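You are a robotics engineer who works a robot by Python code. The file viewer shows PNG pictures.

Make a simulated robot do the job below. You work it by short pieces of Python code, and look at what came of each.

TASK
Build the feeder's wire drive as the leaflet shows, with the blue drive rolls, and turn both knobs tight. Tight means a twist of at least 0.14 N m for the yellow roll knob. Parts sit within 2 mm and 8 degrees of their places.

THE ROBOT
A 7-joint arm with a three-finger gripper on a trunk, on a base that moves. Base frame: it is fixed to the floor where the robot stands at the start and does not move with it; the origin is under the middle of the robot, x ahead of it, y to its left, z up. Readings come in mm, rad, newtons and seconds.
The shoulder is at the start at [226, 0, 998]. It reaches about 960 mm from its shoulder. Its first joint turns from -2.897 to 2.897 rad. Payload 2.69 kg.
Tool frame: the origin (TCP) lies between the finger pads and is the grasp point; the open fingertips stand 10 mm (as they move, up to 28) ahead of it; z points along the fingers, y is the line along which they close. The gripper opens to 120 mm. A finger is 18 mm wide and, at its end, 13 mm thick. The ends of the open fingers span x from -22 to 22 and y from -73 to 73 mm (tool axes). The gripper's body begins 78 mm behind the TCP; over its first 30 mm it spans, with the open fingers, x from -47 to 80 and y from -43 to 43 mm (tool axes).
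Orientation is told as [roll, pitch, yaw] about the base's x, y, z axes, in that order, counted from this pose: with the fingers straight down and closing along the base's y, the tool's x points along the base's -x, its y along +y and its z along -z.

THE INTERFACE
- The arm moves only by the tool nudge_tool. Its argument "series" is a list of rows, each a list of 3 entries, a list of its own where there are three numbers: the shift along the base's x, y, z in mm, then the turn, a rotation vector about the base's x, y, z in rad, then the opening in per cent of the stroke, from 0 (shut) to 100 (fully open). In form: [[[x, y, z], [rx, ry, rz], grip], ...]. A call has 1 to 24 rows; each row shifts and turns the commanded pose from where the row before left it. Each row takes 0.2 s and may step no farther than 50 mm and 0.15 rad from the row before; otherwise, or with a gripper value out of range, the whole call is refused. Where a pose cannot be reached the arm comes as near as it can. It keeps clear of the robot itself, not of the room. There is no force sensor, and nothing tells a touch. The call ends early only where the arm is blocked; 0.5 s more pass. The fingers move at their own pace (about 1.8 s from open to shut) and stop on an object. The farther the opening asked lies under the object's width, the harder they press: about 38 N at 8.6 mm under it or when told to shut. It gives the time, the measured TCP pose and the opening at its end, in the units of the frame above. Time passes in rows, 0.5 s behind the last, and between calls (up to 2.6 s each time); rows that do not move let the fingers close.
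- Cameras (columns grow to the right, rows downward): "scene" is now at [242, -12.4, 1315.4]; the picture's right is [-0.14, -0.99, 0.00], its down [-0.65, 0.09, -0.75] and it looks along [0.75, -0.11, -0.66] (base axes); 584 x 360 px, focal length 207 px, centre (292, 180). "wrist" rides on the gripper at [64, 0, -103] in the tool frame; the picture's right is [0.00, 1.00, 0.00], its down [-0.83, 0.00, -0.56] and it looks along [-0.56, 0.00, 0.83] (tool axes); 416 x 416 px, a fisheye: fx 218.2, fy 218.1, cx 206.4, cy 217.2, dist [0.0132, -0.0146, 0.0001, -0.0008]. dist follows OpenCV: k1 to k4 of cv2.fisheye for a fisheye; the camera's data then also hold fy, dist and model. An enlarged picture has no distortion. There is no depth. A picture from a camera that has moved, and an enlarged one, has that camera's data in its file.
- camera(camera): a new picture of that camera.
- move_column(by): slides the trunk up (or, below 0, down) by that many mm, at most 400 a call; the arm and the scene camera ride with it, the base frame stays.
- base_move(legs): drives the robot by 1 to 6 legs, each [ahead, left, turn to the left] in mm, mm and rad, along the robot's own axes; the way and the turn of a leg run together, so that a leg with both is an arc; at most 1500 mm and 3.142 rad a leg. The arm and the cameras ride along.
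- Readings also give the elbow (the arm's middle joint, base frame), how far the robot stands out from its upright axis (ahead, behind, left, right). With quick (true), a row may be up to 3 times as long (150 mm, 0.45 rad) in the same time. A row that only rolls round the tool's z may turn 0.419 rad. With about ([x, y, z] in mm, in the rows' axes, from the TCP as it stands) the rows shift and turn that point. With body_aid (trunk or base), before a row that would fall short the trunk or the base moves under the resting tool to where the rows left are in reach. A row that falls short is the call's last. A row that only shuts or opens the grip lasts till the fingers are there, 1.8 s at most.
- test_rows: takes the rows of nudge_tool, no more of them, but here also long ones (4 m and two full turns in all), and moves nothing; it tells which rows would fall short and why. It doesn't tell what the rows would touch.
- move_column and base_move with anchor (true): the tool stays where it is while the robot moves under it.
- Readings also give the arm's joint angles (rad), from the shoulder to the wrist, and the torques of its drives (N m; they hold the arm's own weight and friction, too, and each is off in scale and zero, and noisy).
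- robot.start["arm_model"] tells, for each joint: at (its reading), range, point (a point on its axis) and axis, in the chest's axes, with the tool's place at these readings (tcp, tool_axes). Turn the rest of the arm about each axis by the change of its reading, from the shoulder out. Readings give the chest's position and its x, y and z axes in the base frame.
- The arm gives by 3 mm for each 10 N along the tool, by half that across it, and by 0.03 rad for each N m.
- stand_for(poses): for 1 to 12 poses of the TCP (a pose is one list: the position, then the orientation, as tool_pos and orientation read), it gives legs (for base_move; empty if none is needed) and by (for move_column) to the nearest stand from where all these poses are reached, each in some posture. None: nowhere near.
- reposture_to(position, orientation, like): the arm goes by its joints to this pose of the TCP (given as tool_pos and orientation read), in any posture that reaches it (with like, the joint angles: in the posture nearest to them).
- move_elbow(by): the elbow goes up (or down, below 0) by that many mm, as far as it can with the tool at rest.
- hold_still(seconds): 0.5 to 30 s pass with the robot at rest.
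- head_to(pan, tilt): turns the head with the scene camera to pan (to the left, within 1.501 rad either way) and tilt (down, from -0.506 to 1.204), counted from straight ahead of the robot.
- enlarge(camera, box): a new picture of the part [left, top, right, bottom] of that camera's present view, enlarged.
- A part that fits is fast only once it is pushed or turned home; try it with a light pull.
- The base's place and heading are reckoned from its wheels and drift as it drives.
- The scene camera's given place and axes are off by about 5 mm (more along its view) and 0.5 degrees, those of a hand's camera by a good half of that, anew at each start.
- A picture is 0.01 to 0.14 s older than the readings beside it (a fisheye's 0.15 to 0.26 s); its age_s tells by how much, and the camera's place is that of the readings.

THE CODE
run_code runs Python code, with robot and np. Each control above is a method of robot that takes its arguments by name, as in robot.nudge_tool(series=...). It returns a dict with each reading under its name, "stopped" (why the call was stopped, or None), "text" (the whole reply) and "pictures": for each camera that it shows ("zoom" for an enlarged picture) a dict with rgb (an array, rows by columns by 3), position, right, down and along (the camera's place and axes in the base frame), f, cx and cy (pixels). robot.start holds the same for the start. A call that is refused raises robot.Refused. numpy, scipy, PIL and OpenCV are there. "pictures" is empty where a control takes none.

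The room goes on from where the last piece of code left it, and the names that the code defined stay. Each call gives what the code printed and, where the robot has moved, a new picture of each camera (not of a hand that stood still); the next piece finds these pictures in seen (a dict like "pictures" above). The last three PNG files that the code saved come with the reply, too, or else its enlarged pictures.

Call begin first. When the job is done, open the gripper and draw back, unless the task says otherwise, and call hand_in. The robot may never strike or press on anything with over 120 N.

Request:
begin()

```text
The code runs in /workdir/runs/start0.
time: 0.0
tool_pos: [499.5, -271.9, 1000.1]
orientation: [-0.002, 0.0, -0.001]
width: 120.0
joint angles: [-0.276, 1.848, 1.087, 1.984, 1.103, 1.874, 1.292]
joint torques: [-0.71, 13.18, -8.89, -3.4, -0.16, 0.03, -0.08]
elbow: [564.1, 62.4, 1111.6]
trunk travel left (down, up): [-575.0, 38.0]
robot x, y, heading: [-1.4, 1.1, 0.001]
stands out: [634.0, 306.0, 306.0, 353.0]
chest position: [127.0, -0.5, 997.9]
chest axes: [[1.0, 0.0, 0.0], [0.0, 1.0, 0.0], [0.0, 0.0, 1.0]]
head pan, tilt: [-0.143, 0.717]
at 0 s; pictures: scene, wrist
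```

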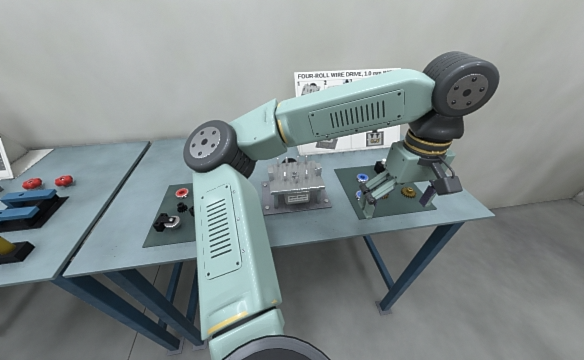

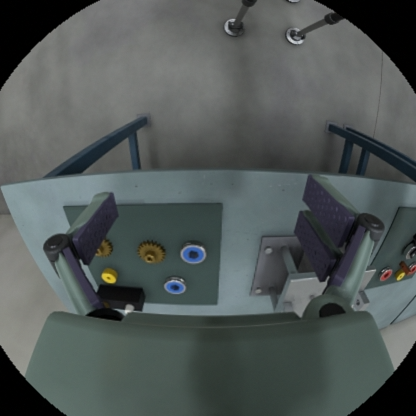

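```python
import json
for k,v in robot.start.items():
    if k!='pictures': print(k, v)
for k,v in robot.start['pictures'].items():
    print(k,{a:(b if a!='rgb' else b.shape) for a,b in v.items()})
r=robot.enlarge(camera='scene',box=[280,60,420,160])
r=robot.enlarge(camera='scene',box=[250,140,350,220])
r=robot.enlarge(camera='scene',box=[330,150,450,230])
```

```text
stopped None
text time: 0.0
tool_pos: [499.5, -271.9, 1000.1]
orientation: [-0.002, 0.0, -0.001]
width: 120.0
joint angles: [-0.276, 1.848, 1.087, 1.984, 1.103, 1.874, 1.292]
joint torques: [-0.71, 13.18, -8.89, -3.4, -0.16, 0.03, -0.08]
elbow: [564.1, 62.4, 1111.6]
trunk travel left (down, up): [-575.0, 38.0]
robot x, y, heading: [-1.4, 1.1, 0.001]
stands out: [634.0, 306.0, 306.0, 353.0]
chest position: [127.0, -0.5, 997.9]
chest axes: [[1.0, 0.0, 0.0], [0.0, 1.0, 0.0], [0.0, 0.0, 1.0]]
head pan, tilt: [-0.143, 0.717]
time 0.0
tool_pos [499.5, -271.9, 1000.1]
orientation [-0.002, 0.0, -0.001]
width 120.0
joint angles [-0.276, 1.848, 1.087, 1.984, 1.103, 1.874, 1.292]
joint torques [-0.71, 13.18, -8.89, -3.4, -0.16, 0.03, -0.08]
elbow [564.1, 62.4, 1111.6]
trunk travel left (down, up) [-575.0, 38.0]
robot x, y, heading [-1.4, 1.1, 0.001]
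stands out [634.0, 306.0, 306.0, 353.0]
chest position [127.0, -0.5, 997.9]
chest axes [[1.0, 0.0, 0.0], [0.0, 1.0, 0.0], [0.0, 0.0, 1.0]]
head pan, tilt [-0.143, 0.717]
arm_model {'at': [-0.27506, 1.84761, 1.08682, 1.98357, 1.10305, 1.87536, 1.29172], 'range': [[-2.86234, 2.86234], [-1.15192, 2.16421], [-2.56563, 2.56563], [0.03491, 2.56563], [-2.86234, 2.86234], [-2.00713, 2.00713], [-3.00197, 3.00197]], 'point': [[100.0, 0.0, 100.0], [100.0, 0.0, 0.0], [200.0, 28.2, 29.5], [437.4, 62.8, 114.2], [438.7, -47.0, 164.0], [374.2, -271.4, 237.5], [374.2, -271.4, 167.5]], 'axis': [[0.0, 0.0, -1.0], [0.2715, -0.9624, 0.0], [0.9258, 0.2612, 0.2733], [0.3592, -0.3821, -0.8515], [-0.2633, -0.9168, 0.3003], [0.9611, -0.2761, -0.0002], [-0.0003, -0.0005, -1.0]], 'slides': [False, False, False, False, False, False, False], 'tcp': [374.2, -271.5, 2.1], 'tool_axes': [[-1.0, 0.0007, 0.0003], [0.0007, 1.0, -0.0005], [-0.0003, -0.0005, -1.0]]}
scene {'position': array([ 242. ,  -12.4, 1315.4]), 'right': array([-0.1434, -0.9897,  0.    ]), 'down': array([-0.6509,  0.0943, -0.7533]), 'along': array([ 0.7455, -0.108 , -0.6577]), 'f': 206.9, 'cx': 292.0, 'cy': 180.0, 'age_s': 0.029, 'rgb': (360, 584, 3)}
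wrist {'position': array([ 437.3, -272.3, 1104.2]), 'right': array([-0.003,  1.   , -0.   ]), 'down': array([0.832 , 0.0025, 0.5549]), 'along': array([ 0.5549,  0.0017, -0.832 ]), 'f': 218.2, 'cx': 206.4, 'cy': 217.2, 'fy': 218.1, 'dist': array([ 0.0132, -0.0146,  0.0001, -0.0008]), 'model': 'fisheye', 'age_s': 0.168, 'rgb': (416, 416, 3)}
at 0 s; pictures: 002_zoom.png, 003_zoom.png, 004_zoom.png
```

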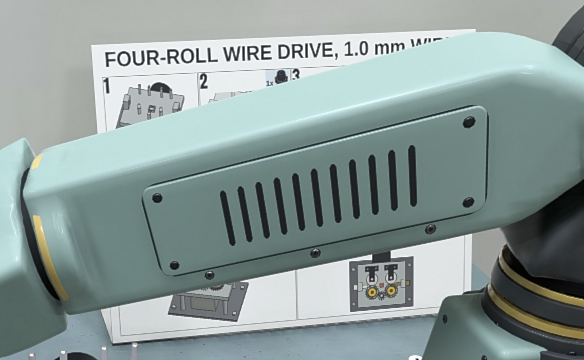

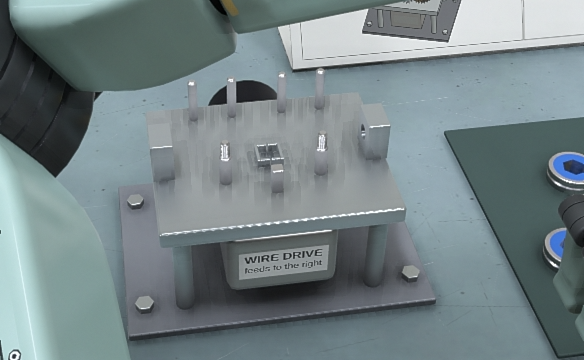

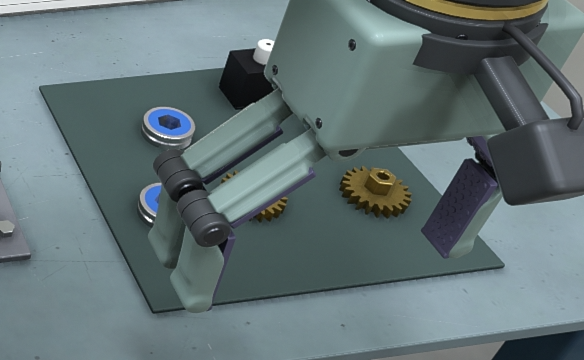

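```python
import numpy as np, cv2
from scipy.spatial.transform import Rotation as Ro
from PIL import Image
R0=np.diag([-1.,1.,-1.])
def Rof(o): return Ro.from_euler('xyz',o).as_matrix()@R0
def ori(R): return Ro.from_matrix(R@R0.T).as_euler('xyz')
def ray(p,u,v):
    x=(u-p['cx'])/p['f']; y=(v-p['cy'])/p.get('fy',p['f'])
    if p.get('model')=='fisheye':
        td=np.hypot(x,y); k=p['dist']; t=td
        for _ in range(20):
            t=td/(1+k[0]*t**2+k[1]*t**4+k[2]*t**6+k[3]*t**8)
        s=np.sin(t)/max(td,1e-9)
        d=x*s*p['right']+y*s*p['down']+np.cos(t)*p['along']
    else:
        d=x*p['right']+y*p['down']+p['along']
    return d/np.linalg.norm(d)
def proj(p,P):
    q=np.array(P,float)-p['position']; x,y,z=q@p['right'],q@p['down'],q@p['along']
    if p.get('model')=='fisheye':
        r=np.hypot(x,y); t=np.arctan2(r,z); k=p['dist']
        td=t*(1+k[0]*t**2+k[1]*t**4+k[2]*t**6+k[3]*t**8)
        return np.array([p['cx']+p['f']*td*x/max(r,1e-9),p['cy']+p['fy']*td*y/max(r,1e-9)])
    return np.array([p['cx']+p['f']*x/z,p['cy']+p.get('fy',p['f'])*y/z])
def onz(p,u,v,z):
    d=ray(p,u,v); return p['position']+d*(z-p['position'][2])/d[2]
def tri(obs):
    A=np.zeros((3,3));b=np.zeros(3)
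    for p,u,v in obs:
        d=ray(p,u,v);M=np.eye(3)-np.outer(d,d);A+=M;b+=M@p['position']
    P=np.linalg.solve(A,b)
    return P,[round(float(np.linalg.norm(np.cross(P-p['position'],ray(p,u,v)))),2) for p,u,v in obs]
np.set_printoptions(precision=2,suppress=True)
S=robot.start['pictures']
print(tri([(S['scene'],363,178),(S['wrist'],175,286)]))
print(tri([(S['scene'],409,191),(S['wrist'],100,248)]))
print(robot.test_rows(series=[[[-150,-200,50],[0,0,0],100]])['text'])
print(robot.test_rows(series=[[[0,-250,50],[0,0,0],100]])['text'])
```

```text
(array([ 730.67, -323.83,  868.72]), [4.34, 4.34])
(array([ 646.89, -436.26,  871.32]), [3.02, 3.02])
every row is in reach
every row is in reach
at 0 s; pictures: scene, wrist
```

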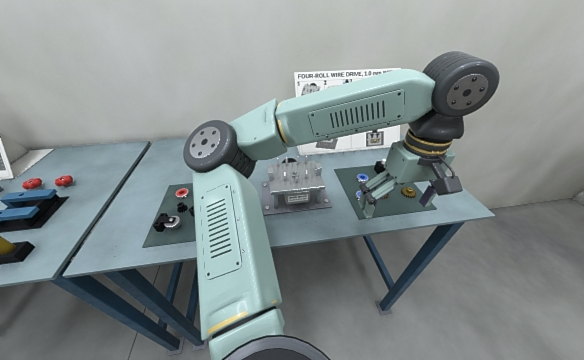

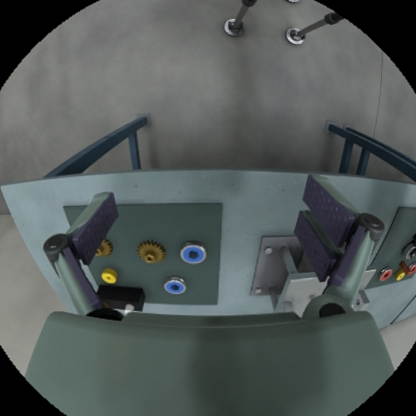

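```python
last=dict(robot.start)
G=[100.0]
def upd(r):
    global last
    last=r
    return r
def cur():
    return np.array(last['tool_pos'],float),Rof(last['orientation'])
def show(r):
    print('t',r['time'],'pos',r['tool_pos'],'ori',r['orientation'],'w',r['width'],'stop',r['stopped'])
    print('  q',r['joint angles'],'tq',r['joint torques'],'elbow',r['elbow'])
def rel(d=(0,0,0),rv=(0,0,0),g=None,step=40,rstep=0.13,extra=0,pr=True,**kw):
    d=np.array(d,float);rv=np.array(rv,float)
    if g is not None: G[0]=float(g)
    n=int(max(1,np.ceil(np.linalg.norm(d)/step),np.ceil(np.linalg.norm(rv)/rstep)))
    rows=[[list(map(float,d/n)),list(map(float,rv/n)),G[0]] for _ in range(n)]+[[[0,0,0],[0,0,0],G[0]]]*extra
    while rows:
        r=upd(robot.nudge_tool(series=rows[:24],**kw)); rows=rows[24:]
        if r['stopped']: break
    if pr or r['stopped']: show(r)
    return r
r=rel([-150,-280,60])
print(r['text'])
```

```text
t 2.3 pos [349.6, -551.6, 1059.4] ori [0.002, -0.001, 0.0] w 120.0 stop None
  q [0.686, 2.066, 1.431, 1.169, 1.148, 1.876, 1.185] tq [-1.09, 18.58, -8.53, -2.87, -0.04, -0.04, -0.13] elbow [448.6, -226.7, 1172.6]
time: 2.3
tool_pos: [349.6, -551.6, 1059.4]
orientation: [0.002, -0.001, 0.0]
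width: 120.0
joint angles: [0.686, 2.066, 1.431, 1.169, 1.148, 1.876, 1.185]
joint torques: [-1.09, 18.58, -8.53, -2.87, -0.04, -0.04, -0.13]
elbow: [448.6, -226.7, 1172.6]
joints allow a turn about the tool's z of: [1.745, -4.189]
trunk travel left (down, up): [-575.0, 38.0]
robot x, y, heading: [-1.4, 1.1, 0.001]
stands out: [519.0, 306.0, 306.0, 634.0]
chest position: [125.9, 0.2, 998.7]
chest axes: [[1.0, 0.0001, -0.0002], [-0.0001, 1.0, -0.0001], [0.0002, 0.0001, 1.0]]
head pan, tilt: [-0.143, 0.717]
at 2 s; pictures: scene, wrist
```

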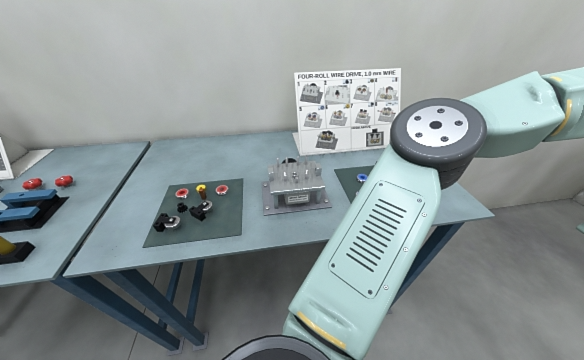

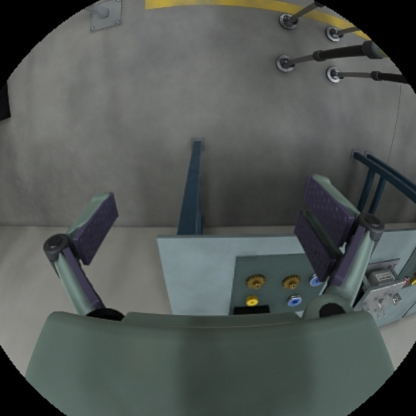

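```python
def zoom(cam,box,name=None,scale=1):
    r=robot.enlarge(camera=cam,box=[float(b) for b in box]); p=r['pictures']['zoom']
    if name:
        im=Image.fromarray(p['rgb'])
        if scale!=1: im=im.resize((int(im.width*scale),int(im.height*scale)),Image.LANCZOS)
        im.save(name)
    return p
z1=zoom('scene',[288,64,408,160],'a.png',2)
z2=zoom('scene',[145,175,245,245],'b.png',2)
print(z1['rgb'].shape,z1['f'])
```

```text
(360, 584, 3) 776.0
at 2 s; pictures: a.png, b.png
```

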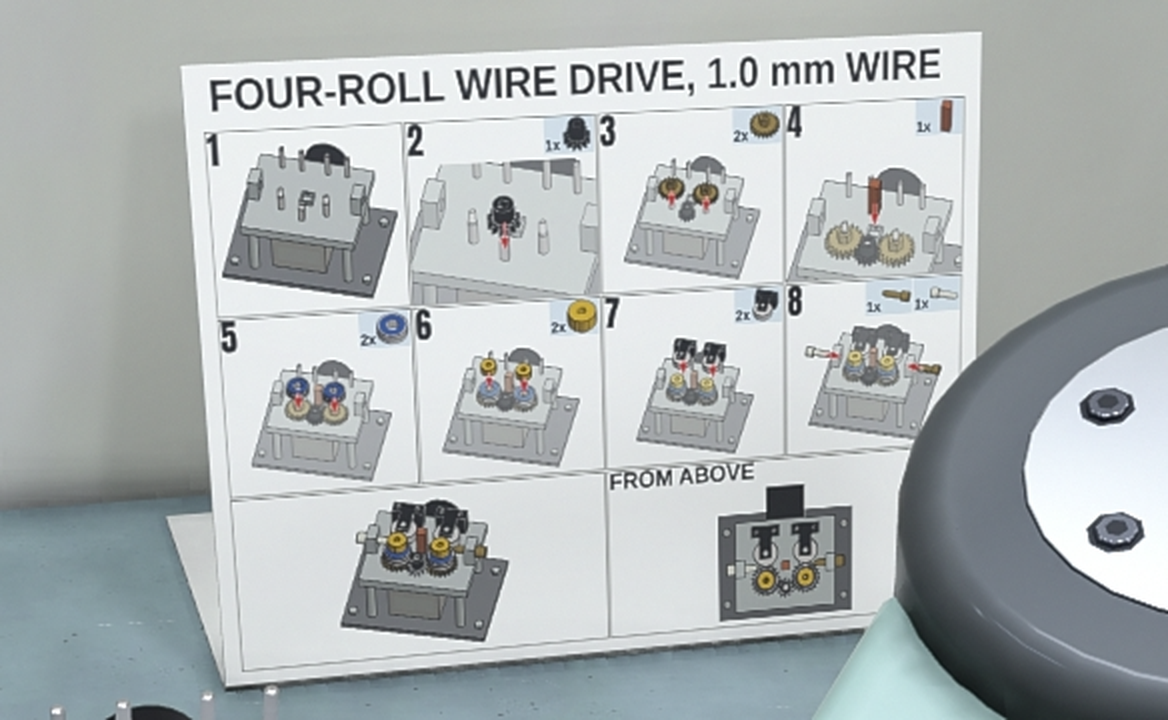

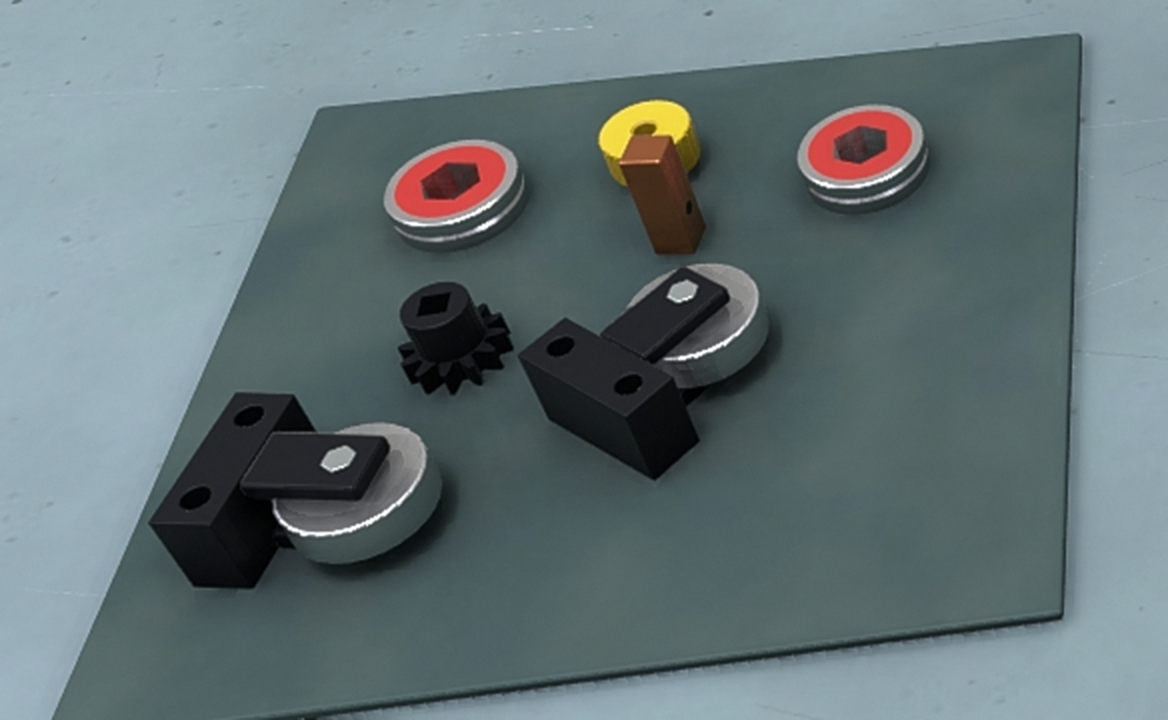

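```python
z1=zoom('scene',[295,76,355,113],'a.png',2)
z1=zoom('scene',[345,76,405,113],'b.png',2)
z1=zoom('scene',[295,100,355,150],'c.png',2)
```

```text
at 2 s; pictures: a.png, b.png, c.png
```

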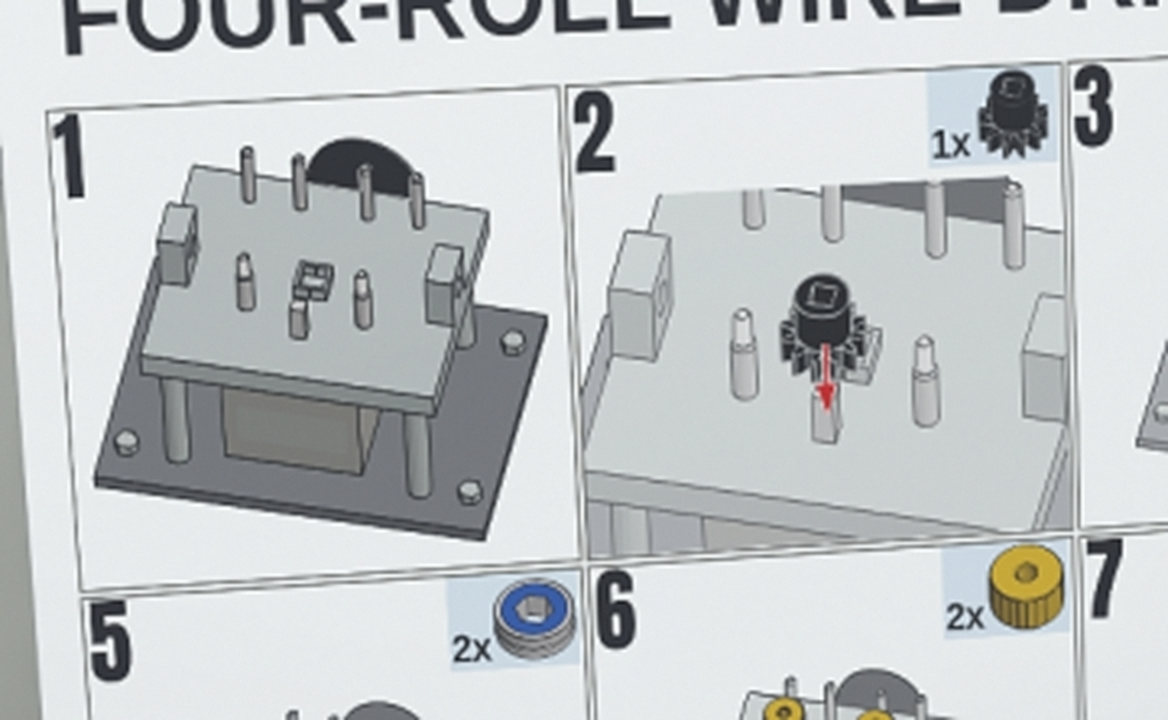

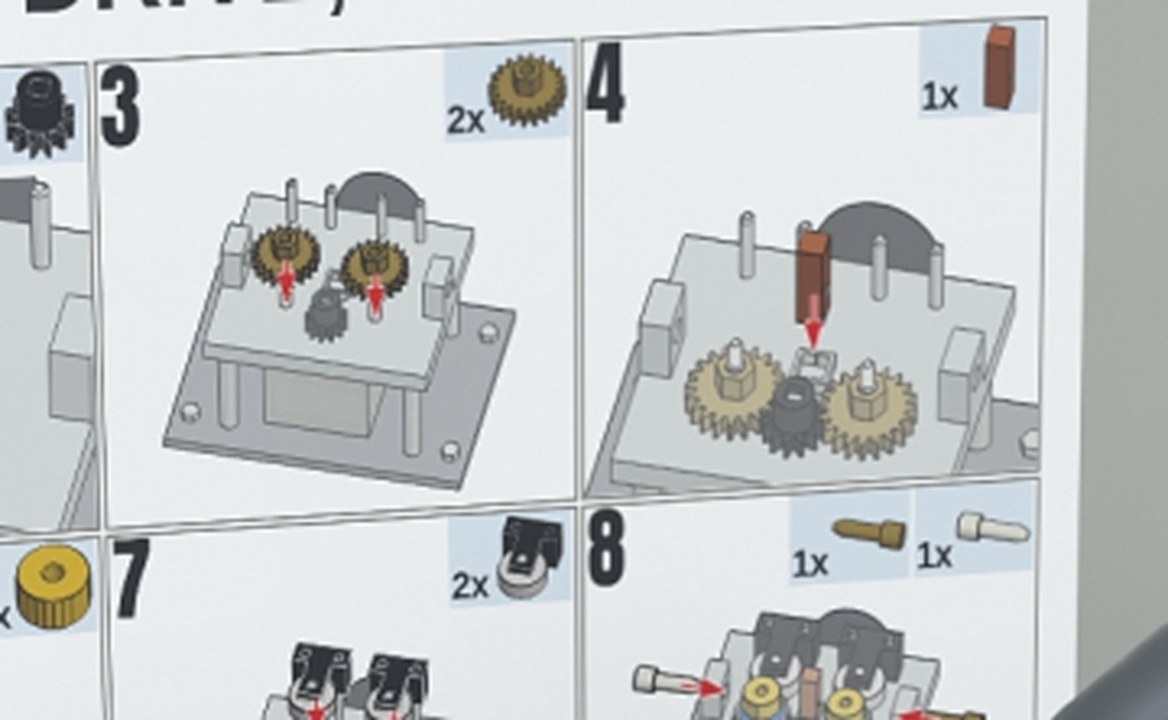

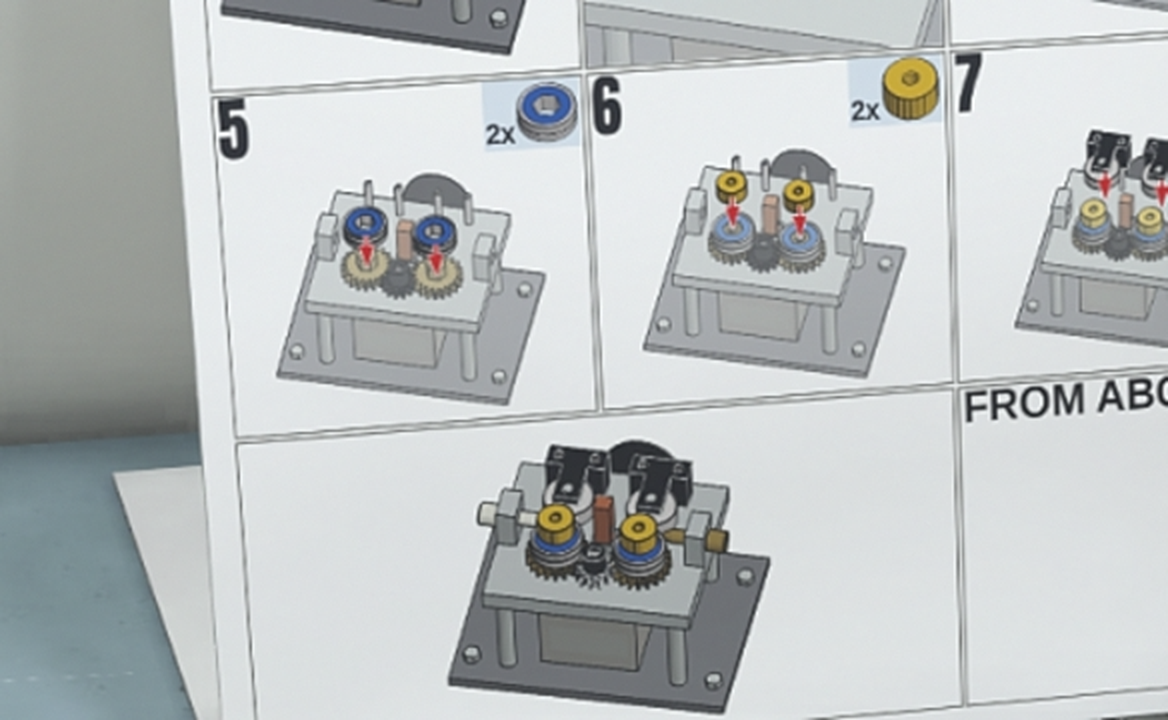

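```python
z1=zoom('scene',[345,98,405,135],'a.png',2)
z1=zoom('scene',[350,122,400,152],'b.png',2)
z1=zoom('scene',[258,152,338,218],'c.png',2)
```

```text
at 2 s; pictures: a.png, b.png, c.png
```

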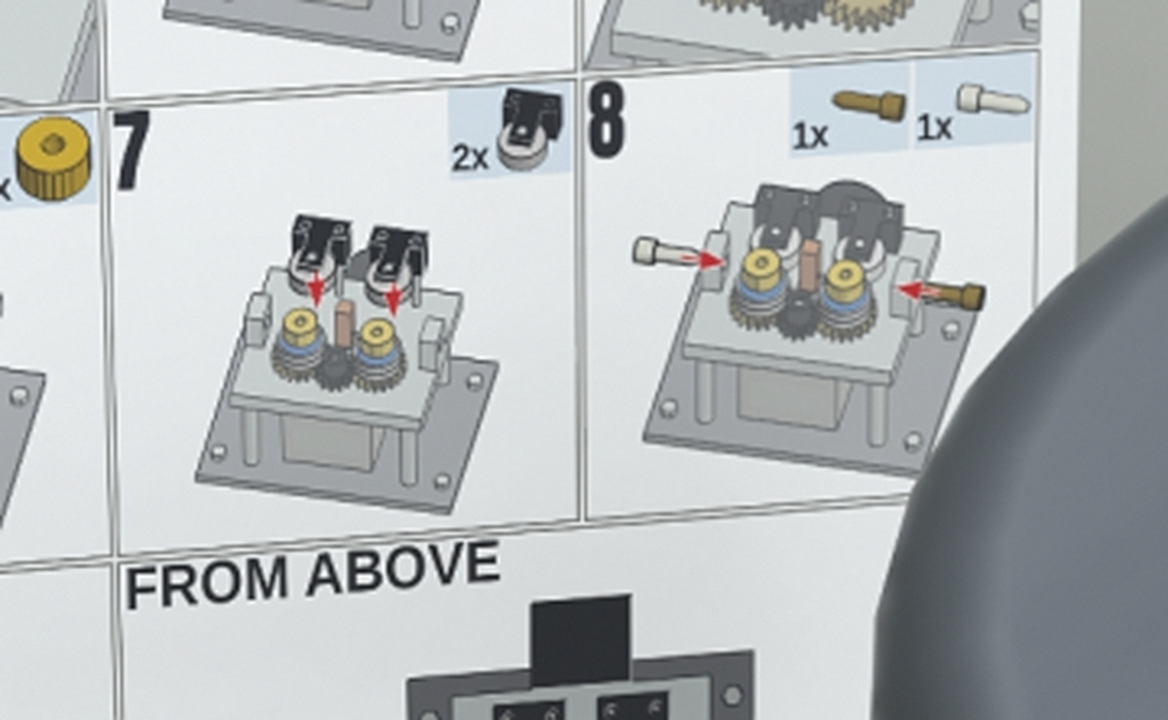

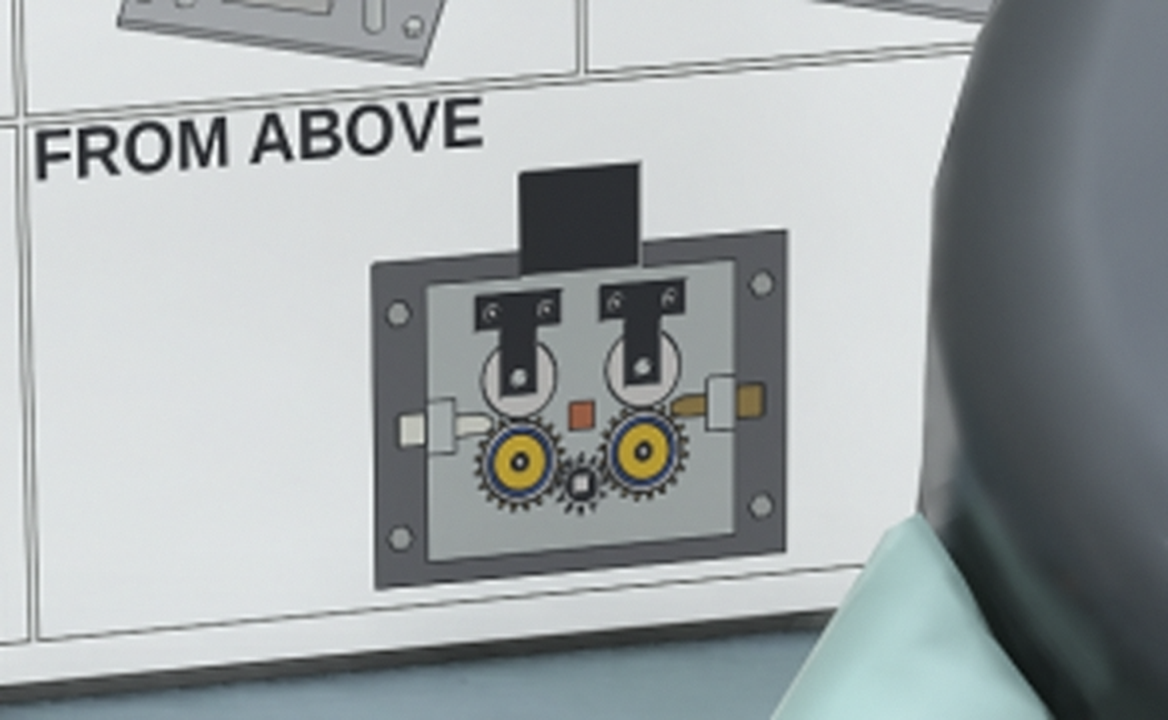

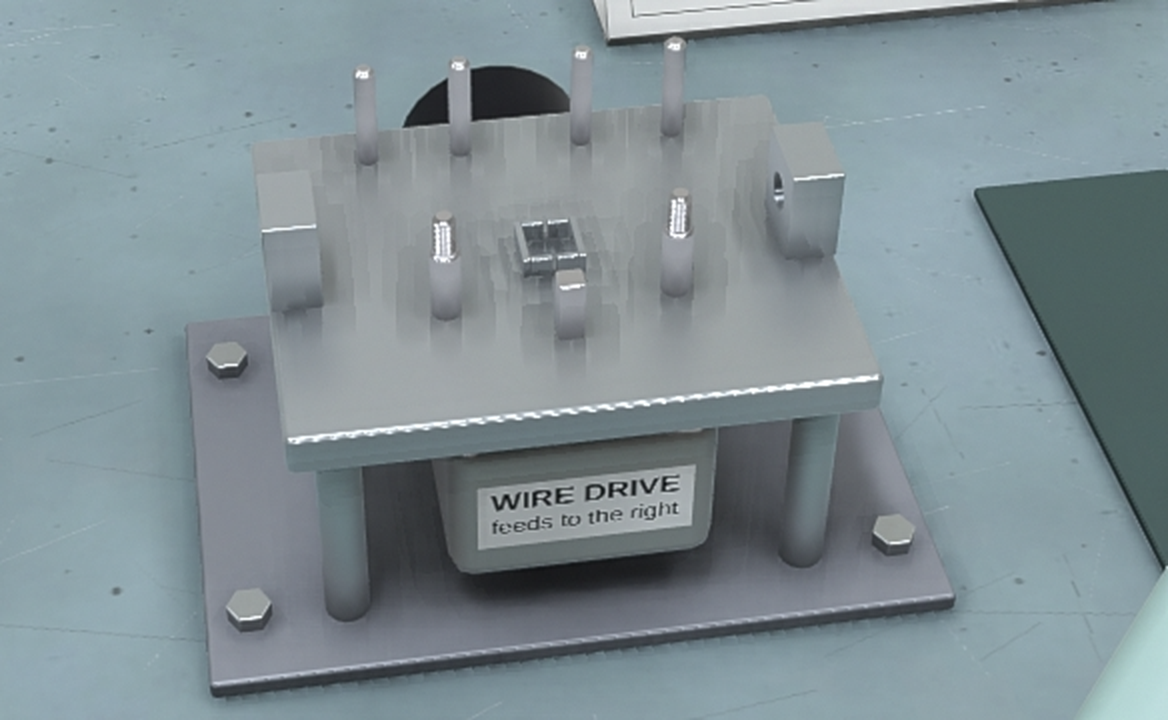

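```python
import time,datetime,pickle
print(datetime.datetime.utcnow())
def RY(yaw=0,pitch=0,roll=0): return Rof([roll,pitch,yaw])
CMD={'p':np.array([349.5,-551.9,1060.1]),'R':Rof([0,0,0])}
def rows_to(p0,R0_,p1,R1,g,step=40,rstep=0.13,rv=None):
    d=np.array(p1,float)-p0
    if rv is None: rv=Ro.from_matrix(R1@R0_.T).as_rotvec()
    n=int(max(1,np.ceil(np.linalg.norm(d)/step),np.ceil(np.linalg.norm(rv)/rstep)))
    return [[list(map(float,d/n)),list(map(float,np.array(rv)/n)),float(g)] for _ in range(n)]
def run(rows,pr=True,**kw):
    while rows:
        chunk=rows[:24]
        r=upd(robot.nudge_tool(series=chunk,**kw)); rows=rows[24:]
        if r['stopped']:
            CMD['p'],CMD['R']=cur(); break
        for d,rv,g in chunk:
            CMD['p']=CMD['p']+np.array(d); CMD['R']=Ro.from_rotvec(rv).as_matrix()@CMD['R']
    if pr or r['stopped']: show(r)
    return r
def go(p=None,R=None,g=None,step=40,rstep=0.13,extra=0,pr=True,rv=None):
    if p is None: p=CMD['p']
    if R is None: R=CMD['R']
    if g is not None: G[0]=float(g)
    rows=rows_to(CMD['p'],CMD['R'],p,R,G[0],step,rstep,rv)+[[[0,0,0],[0,0,0],G[0]]]*extra
    return run(rows,pr)
def err():
    p,R=cur(); return p-CMD['p'], Ro.from_matrix(R@CMD['R'].T).as_rotvec()
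r=go([700,-370,1020],RY(0),extra=2)
print(err())
W1=r['pictures']['wrist']
```

```text
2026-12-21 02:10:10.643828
t 4.9 pos [699.4, -367.3, 1019.8] ori [-0.002, 0.002, -0.001] w 120.0 stop None
  q [0.072, 1.944, 1.398, 1.086, 1.304, 1.888, 1.911] tq [-0.58, 20.9, -7.98, -1.67, -0.02, -0.07, -0.1] elbow [556.8, -60.0, 1138.7]
(array([-0.6,  2.7, -0.2]), array([-0.,  0., -0.]))
Traceback (most recent call last):
  File "code7", line 31, in <module>
    W1=r['pictures']['wrist']
       ~~~~~~~~~~~~~^^^^^^^^^
KeyError: 'wrist'
at 5 s; pictures: scene, wrist
```

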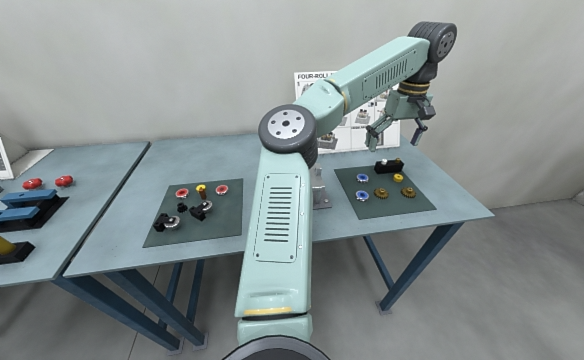

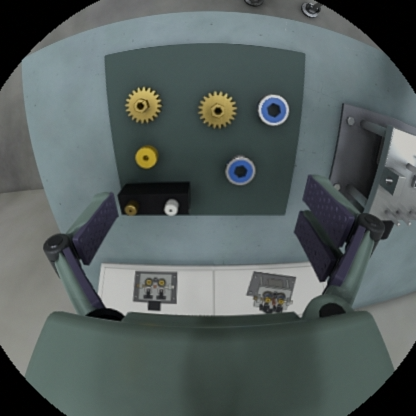

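```python
for i in range(3):
    r=upd(robot.hold_still(seconds=0.5)); show(r)
def cam(c):
    r=robot.camera(camera=c); return r['pictures'][c]
W1=cam('wrist'); print({k:v for k,v in W1.items() if k!='rgb'})
z=zoom('wrist',[110,130,200,220],'a.png',2); print({k:v for k,v in z.items() if k!='rgb'},z['rgb'].shape)
z=zoom('wrist',[190,75,300,185],'b.png',2)
z=zoom('scene',[335,150,435,215],'c.png',2)
```

```text
t 5.4 pos [699.2, -367.4, 1019.9] ori [-0.002, 0.0, 0.0] w 120.0 stop None
  q [0.072, 1.944, 1.398, 1.087, 1.306, 1.887, 1.908] tq [-0.61, 21.02, -8.35, -1.63, -0.11, 0.04, -0.11] elbow [557.8, -58.5, 1137.5]
t 5.9 pos [699.1, -367.5, 1020.0] ori [-0.002, 0.0, 0.0] w 120.0 stop None
  q [0.072, 1.944, 1.398, 1.087, 1.306, 1.887, 1.908] tq [-0.58, 20.28, -8.47, -2.1, -0.1, 0.04, -0.08] elbow [557.8, -58.5, 1137.5]
t 6.4 pos [699.1, -367.5, 1020.0] ori [-0.002, 0.0, 0.0] w 120.0 stop None
  q [0.072, 1.944, 1.398, 1.087, 1.306, 1.887, 1.908] tq [-0.73, 20.26, -8.5, -1.94, -0.12, 0.01, -0.06] elbow [557.9, -58.5, 1138.3]
{'position': array([ 636.9, -368.2, 1124.8]), 'right': array([-0.,  1., -0.]), 'down': array([0.83, 0.01, 0.55]), 'along': array([ 0.55,  0.  , -0.83]), 'f': 218.2, 'cx': 206.4, 'cy': 217.2, 'fy': 218.1, 'dist': array([ 0.01, -0.01,  0.  , -0.  ]), 'model': 'fisheye', 'age_s': 0.189}
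{'position': array([ 636.9, -368.2, 1124.8]), 'right': array([-0.,  1., -0.]), 'down': array([0.83, 0.01, 0.55]), 'along': array([ 0.55,  0.  , -0.83]), 'f': 881.7, 'cx': 441.5, 'cy': 401.6, 'age_s': 0.189} (416, 416, 3)
at 6 s; pictures: scene, wrist, a.png, b.png, c.png
```

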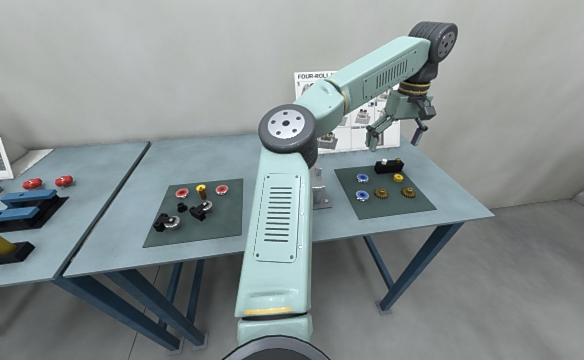

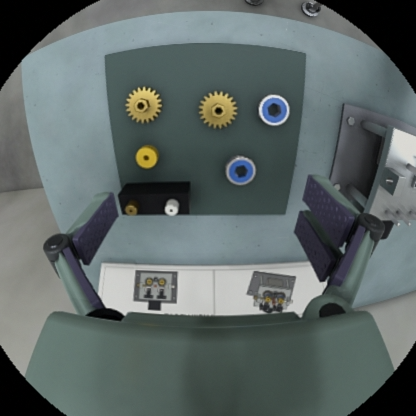

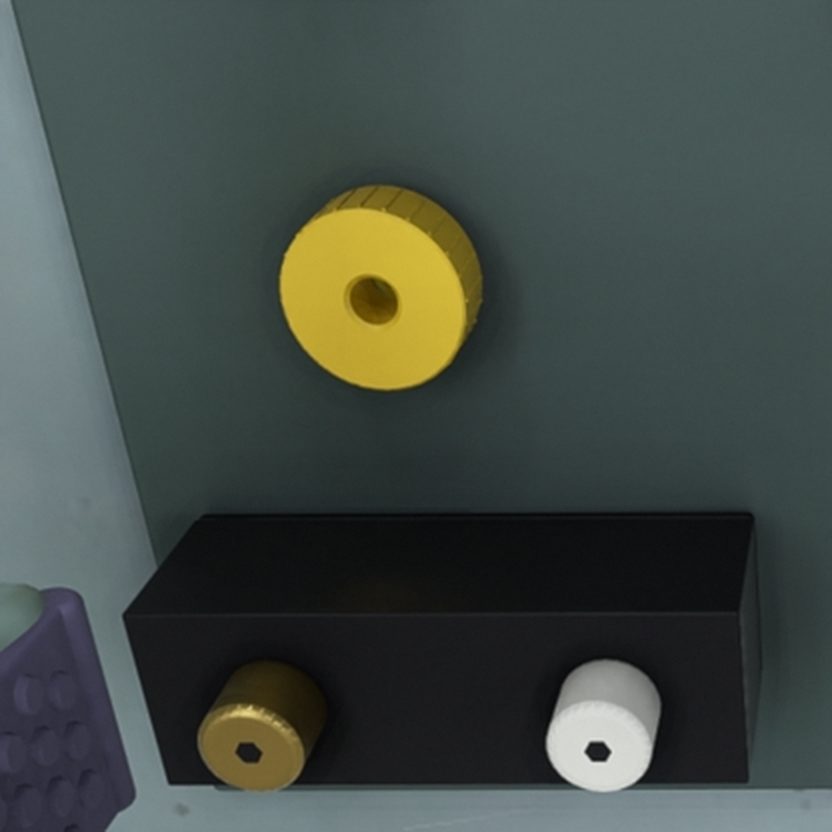

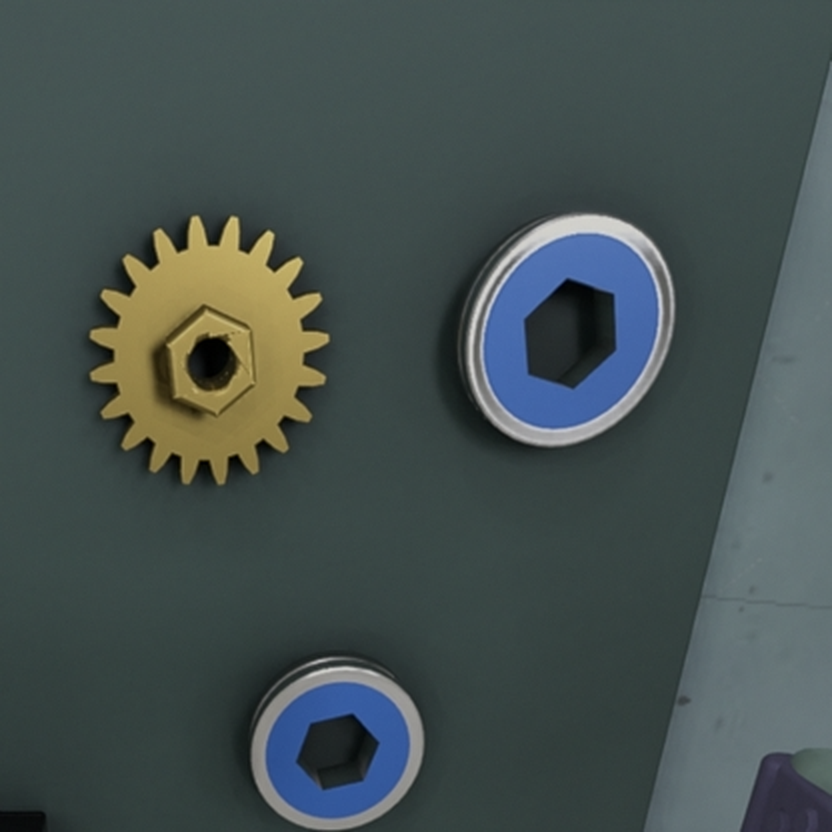

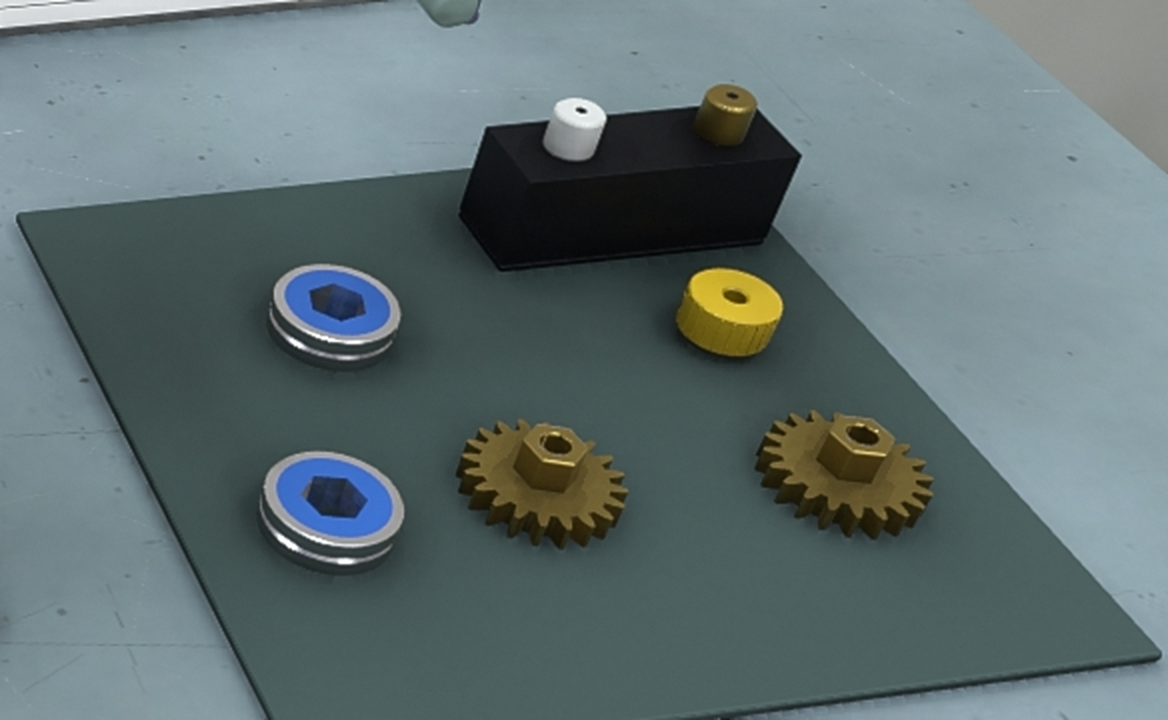

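```python
np.set_printoptions(precision=3,suppress=True)
Sc=cam('scene')
print('blueA',tri([(S['wrist'],193,254),(W1,274,109.5)]))
print('blueB',tri([(S['wrist'],175,286),(W1,240.5,171)]))
for n,(u,v) in dict(leafL=(300,155),leafR=(398,148),tabFR=(494,216),tabFL=(63,276),matL1=(144,247),matL2=(242,235),matL3=(243,178),matL4=(168,185)).items():
    print(n,onz(Sc,u,v,855))
def zoom_at(p,P,half=35,c='wrist',name=None,scale=2):
    u,v=proj(p,P); Wd,H=(416,416) if c=='wrist' else (584,360)
    hx=half if c=='wrist' else half*584/360
    u=np.clip(u,hx,Wd-hx); v=np.clip(v,half,H-half)
    return zoom(c,[u-hx,v-half,u+hx,v+half],name,scale)
t=time.time(); z=zoom_at(W1,[640,-295,868],name='a.png'); print(time.time()-t, z['f'],z['cx'],z['cy'])
```

```text
blueA (array([ 656.896, -291.296,  871.769]), [0.12, 0.12])
blueB (array([ 737.244, -325.544,  868.952]), [0.06, 0.06])
leafL [ 907.946 -140.66   855.   ]
leafR [ 900.207 -548.736  855.   ]
tabFR [ 529.692 -630.665  855.   ]
tabFL [517.625 459.559 855.   ]
matL1 [567.844 309.964 855.   ]
matL2 [568.226  71.553 855.   ]
matL3 [798.922  76.536 855.   ]
matL4 [798.356 320.051 855.   ]
1.5562744140625 769.1 -83.6 742.5
at 6 s; pictures: a.png
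```

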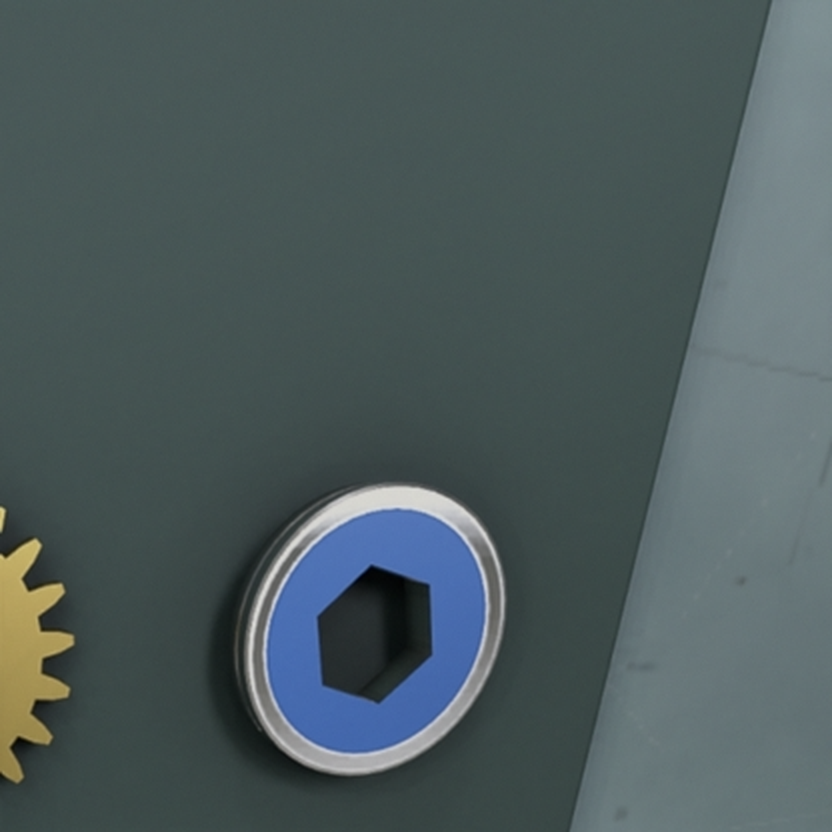

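```python
BA=np.array([656.9,-291.3,870]);BB=np.array([737.2,-325.5,870]);KY=onz(W1,146,158,875)
print(KY)
CAL=[]
def calview(p,R,rv=None):
    r=go(p,R,extra=3,pr=False,rv=rv)
    r=upd(robot.hold_still(seconds=0.6))
    w=cam('wrist'); e=err()
    d={'r':{k:v for k,v in r.items() if k!='pictures'},'w':w,'z':{}}
    for n,P in (('BA',BA),('BB',BB),('KY',KY)):
        u,v=proj(w,P)
        if 30<u<386 and 30<v<300: d['z'][n]=zoom_at(w,P,32)
    CAL.append(d)
    p_,R_=cur()
    print(len(CAL),r['tool_pos'],r['orientation'],'err',e[0],e[1],'mount',R_.T@(w['position']-p_),list(d['z']),r['joint angles'])
calview([700,-340,990],RY(0))
calview([640,-340,990],RY(0))
calview([740,-370,1030],RY(0,0.3))
calview([700,-340,990],RY(-0.8))
calview([700,-340,990],RY(0.8))
calview([690,-340,1000],RY(1.6))
```

```text
[ 717.377 -441.973  875.   ]
1 [700.1, -339.1, 990.6] [-0.002, 0.0, 0.0] err [0.1 0.9 0.6] [-0.002  0.     0.   ] mount [  63.4      0.191 -104.401] ['BA', 'BB', 'KY'] [-0.045, 1.901, 1.388, 1.25, 1.304, 1.84, 1.871]
2 [638.7, -338.7, 991.0] [-0.002, 0.0, 0.0] err [-1.3  1.3  1. ] [-0.002  0.     0.   ] mount [  63.      -1.008 -103.798] ['BA', 'BB', 'KY'] [-0.103, 1.911, 1.339, 1.471, 1.244, 1.822, 1.693]
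3 [725.4, -366.4, 1025.8] [0.001, 0.257, -0.002] err [-14.6   3.6  -4.2] [ 0.001 -0.043 -0.002] mount [  63.585    0.134 -103.849] ['BA', 'BB', 'KY'] [0.314, 1.991, 1.754, 0.506, 0.997, 2.019, 2.236]
4 [684.9, -335.5, 985.9] [-0.001, -0.045, -0.797] err [-15.1   4.5  -4.1] [-0.033 -0.031  0.003] mount [  63.302    1.513 -103.754] ['BA', 'BB', 'KY'] [-0.119, 1.969, 1.449, 1.377, 1.218, 1.717, 2.625]
5 [685.0, -334.5, 984.6] [0.001, -0.046, 0.799] err [-15.    5.5  -5.4] [ 0.034 -0.031 -0.001] mount [  64.194   -0.939 -103.663] ['BA', 'BB', 'KY'] [-0.079, 2.007, 1.513, 1.339, 1.194, 1.742, 1.045]
6 [675.0, -335.2, 994.0] [-0.001, -0.046, 1.597] err [-15.    4.8  -6. ] [ 0.046  0.    -0.003] mount [  64.637   -0.587 -103.681] ['BA', 'BB', 'KY'] [-0.068, 2.033, 1.527, 1.323, 1.141, 1.761, 0.25]
at 21 s; pictures: scene, wrist, 063_zoom.png, 064_zoom.png, 065_zoom.png
```

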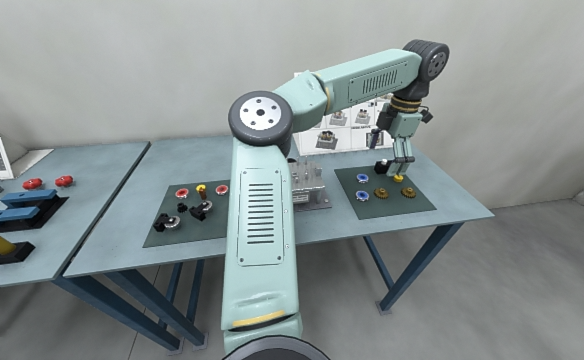

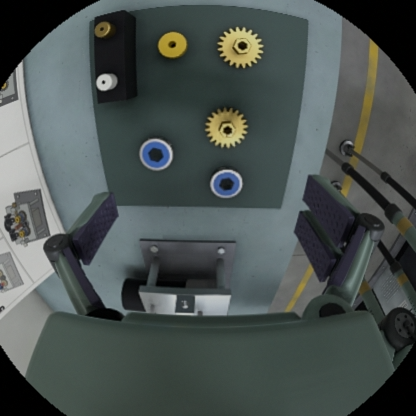

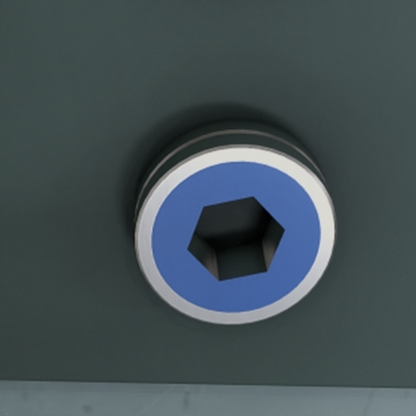

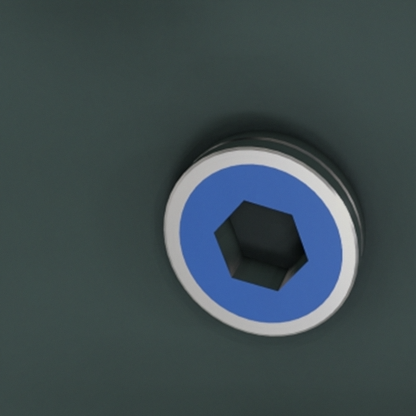

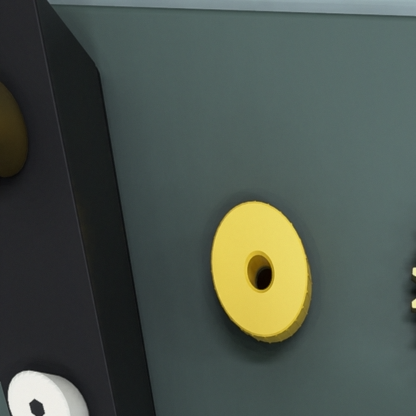

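```python
BASEKEYS=None
def run(rows,pr=True,**kw):
    while rows:
        chunk=rows[:24]
        r=upd(robot.nudge_tool(series=chunk,**kw)); rows=rows[24:]
        for d,rv,g in chunk:
            CMD['p']=CMD['p']+np.array(d); CMD['R']=Ro.from_rotvec(rv).as_matrix()@CMD['R']
        odd=[l for l in r['text'].split('\n') if l.split(':')[0] not in ('time','tool_pos','orientation','width','joint angles','joint torques','elbow',"joints allow a turn about the tool's z of",'trunk travel left (down, up)','robot x, y, heading','stands out','chest position','chest axes','head pan, tilt')]
        if r['stopped'] or odd:
            print('!!',r['stopped'],odd)
            if r['stopped'] or any('short' in l for l in odd):
                CMD['p'],CMD['R']=cur(); r['bad']=True; break
    if pr or r.get('bad'): show(r)
    return r
CMD['p'],CMD['R']=cur()
calview([690,-340,990],RY(2.4))
calview([660,-330,990],RY(3.14))
calview([660,-330,1030],RY(3.14,0.35))
calview([690,-330,960],RY(1.57,0,0))
calview([690,-330,990],Ro.from_rotvec([0.35,0,0]).as_matrix()@RY(1.57))
calview([700,-330,980],RY(0,-0.3))
calview([700,-330,950],RY(0,0))
```

```text
7 [688.7, -338.6, 989.4] [-0.001, -0.001, 2.398] err [-1.3  1.4 -0.6] [ 0.001  0.    -0.002] mount [  65.294   -0.199 -103.865] ['BA', 'BB', 'KY'] [-0.072, 2.037, 1.557, 1.292, 1.122, 1.709, -0.511]
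8 [660.6, -329.4, 990.8] [0.0, -0.002, -3.139] err [0.6 0.6 0.8] [-0.     0.002  0.004] mount [  64.599   -1.332 -102.629] ['BA', 'BB', 'KY'] [-0.136, 2.025, 1.482, 1.428, 1.127, 1.712, -1.347]
9 [659.6, -329.5, 1030.5] [0.0, 0.349, -3.139] err [-0.4  0.5  0.5] [-0.     0.001  0.004] mount [  64.726   -0.534 -103.294] ['BA', 'BB', 'KY'] [-0.173, 2.04, 1.332, 1.632, 1.435, 1.74, -1.501]
10 [689.4, -330.4, 960.0] [0.004, -0.002, 1.576] err [-0.6 -0.4 -0. ] [0.002 0.004 0.006] mount [  64.199   -0.55  -103.632] ['BA', 'BB', 'KY'] [-0.096, 1.847, 1.377, 1.365, 1.33, 1.813, 0.243]
11 [688.6, -329.5, 989.9] [-0.002, -0.351, 1.575] err [-1.4  0.5 -0.1] [ 0.001 -0.002  0.004] mount [  63.357   -0.907 -102.109] ['BA', 'BB'] [0.155, 2.026, 1.681, 1.077, 1.244, 2.023, 0.368]
12 [700.2, -329.8, 978.6] [0.0, -0.303, 0.0] err [ 0.2  0.2 -1.4] [-0.    -0.003 -0.   ] mount [  62.584    0.5   -104.117] ['BA', 'BB', 'KY'] [-0.168, 1.986, 1.443, 1.566, 1.454, 1.649, 1.719]
13 [699.8, -329.4, 948.3] [-0.002, -0.002, 0.001] err [-0.2  0.6 -1.7] [-0.002 -0.002  0.001] mount [  64.094   -2.344 -104.224] ['BA', 'BB', 'KY'] [-0.103, 1.88, 1.454, 1.353, 1.292, 1.745, 1.847]
at 40 s; pictures: scene, wrist, 105_zoom.png, 106_zoom.png, 107_zoom.png
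```

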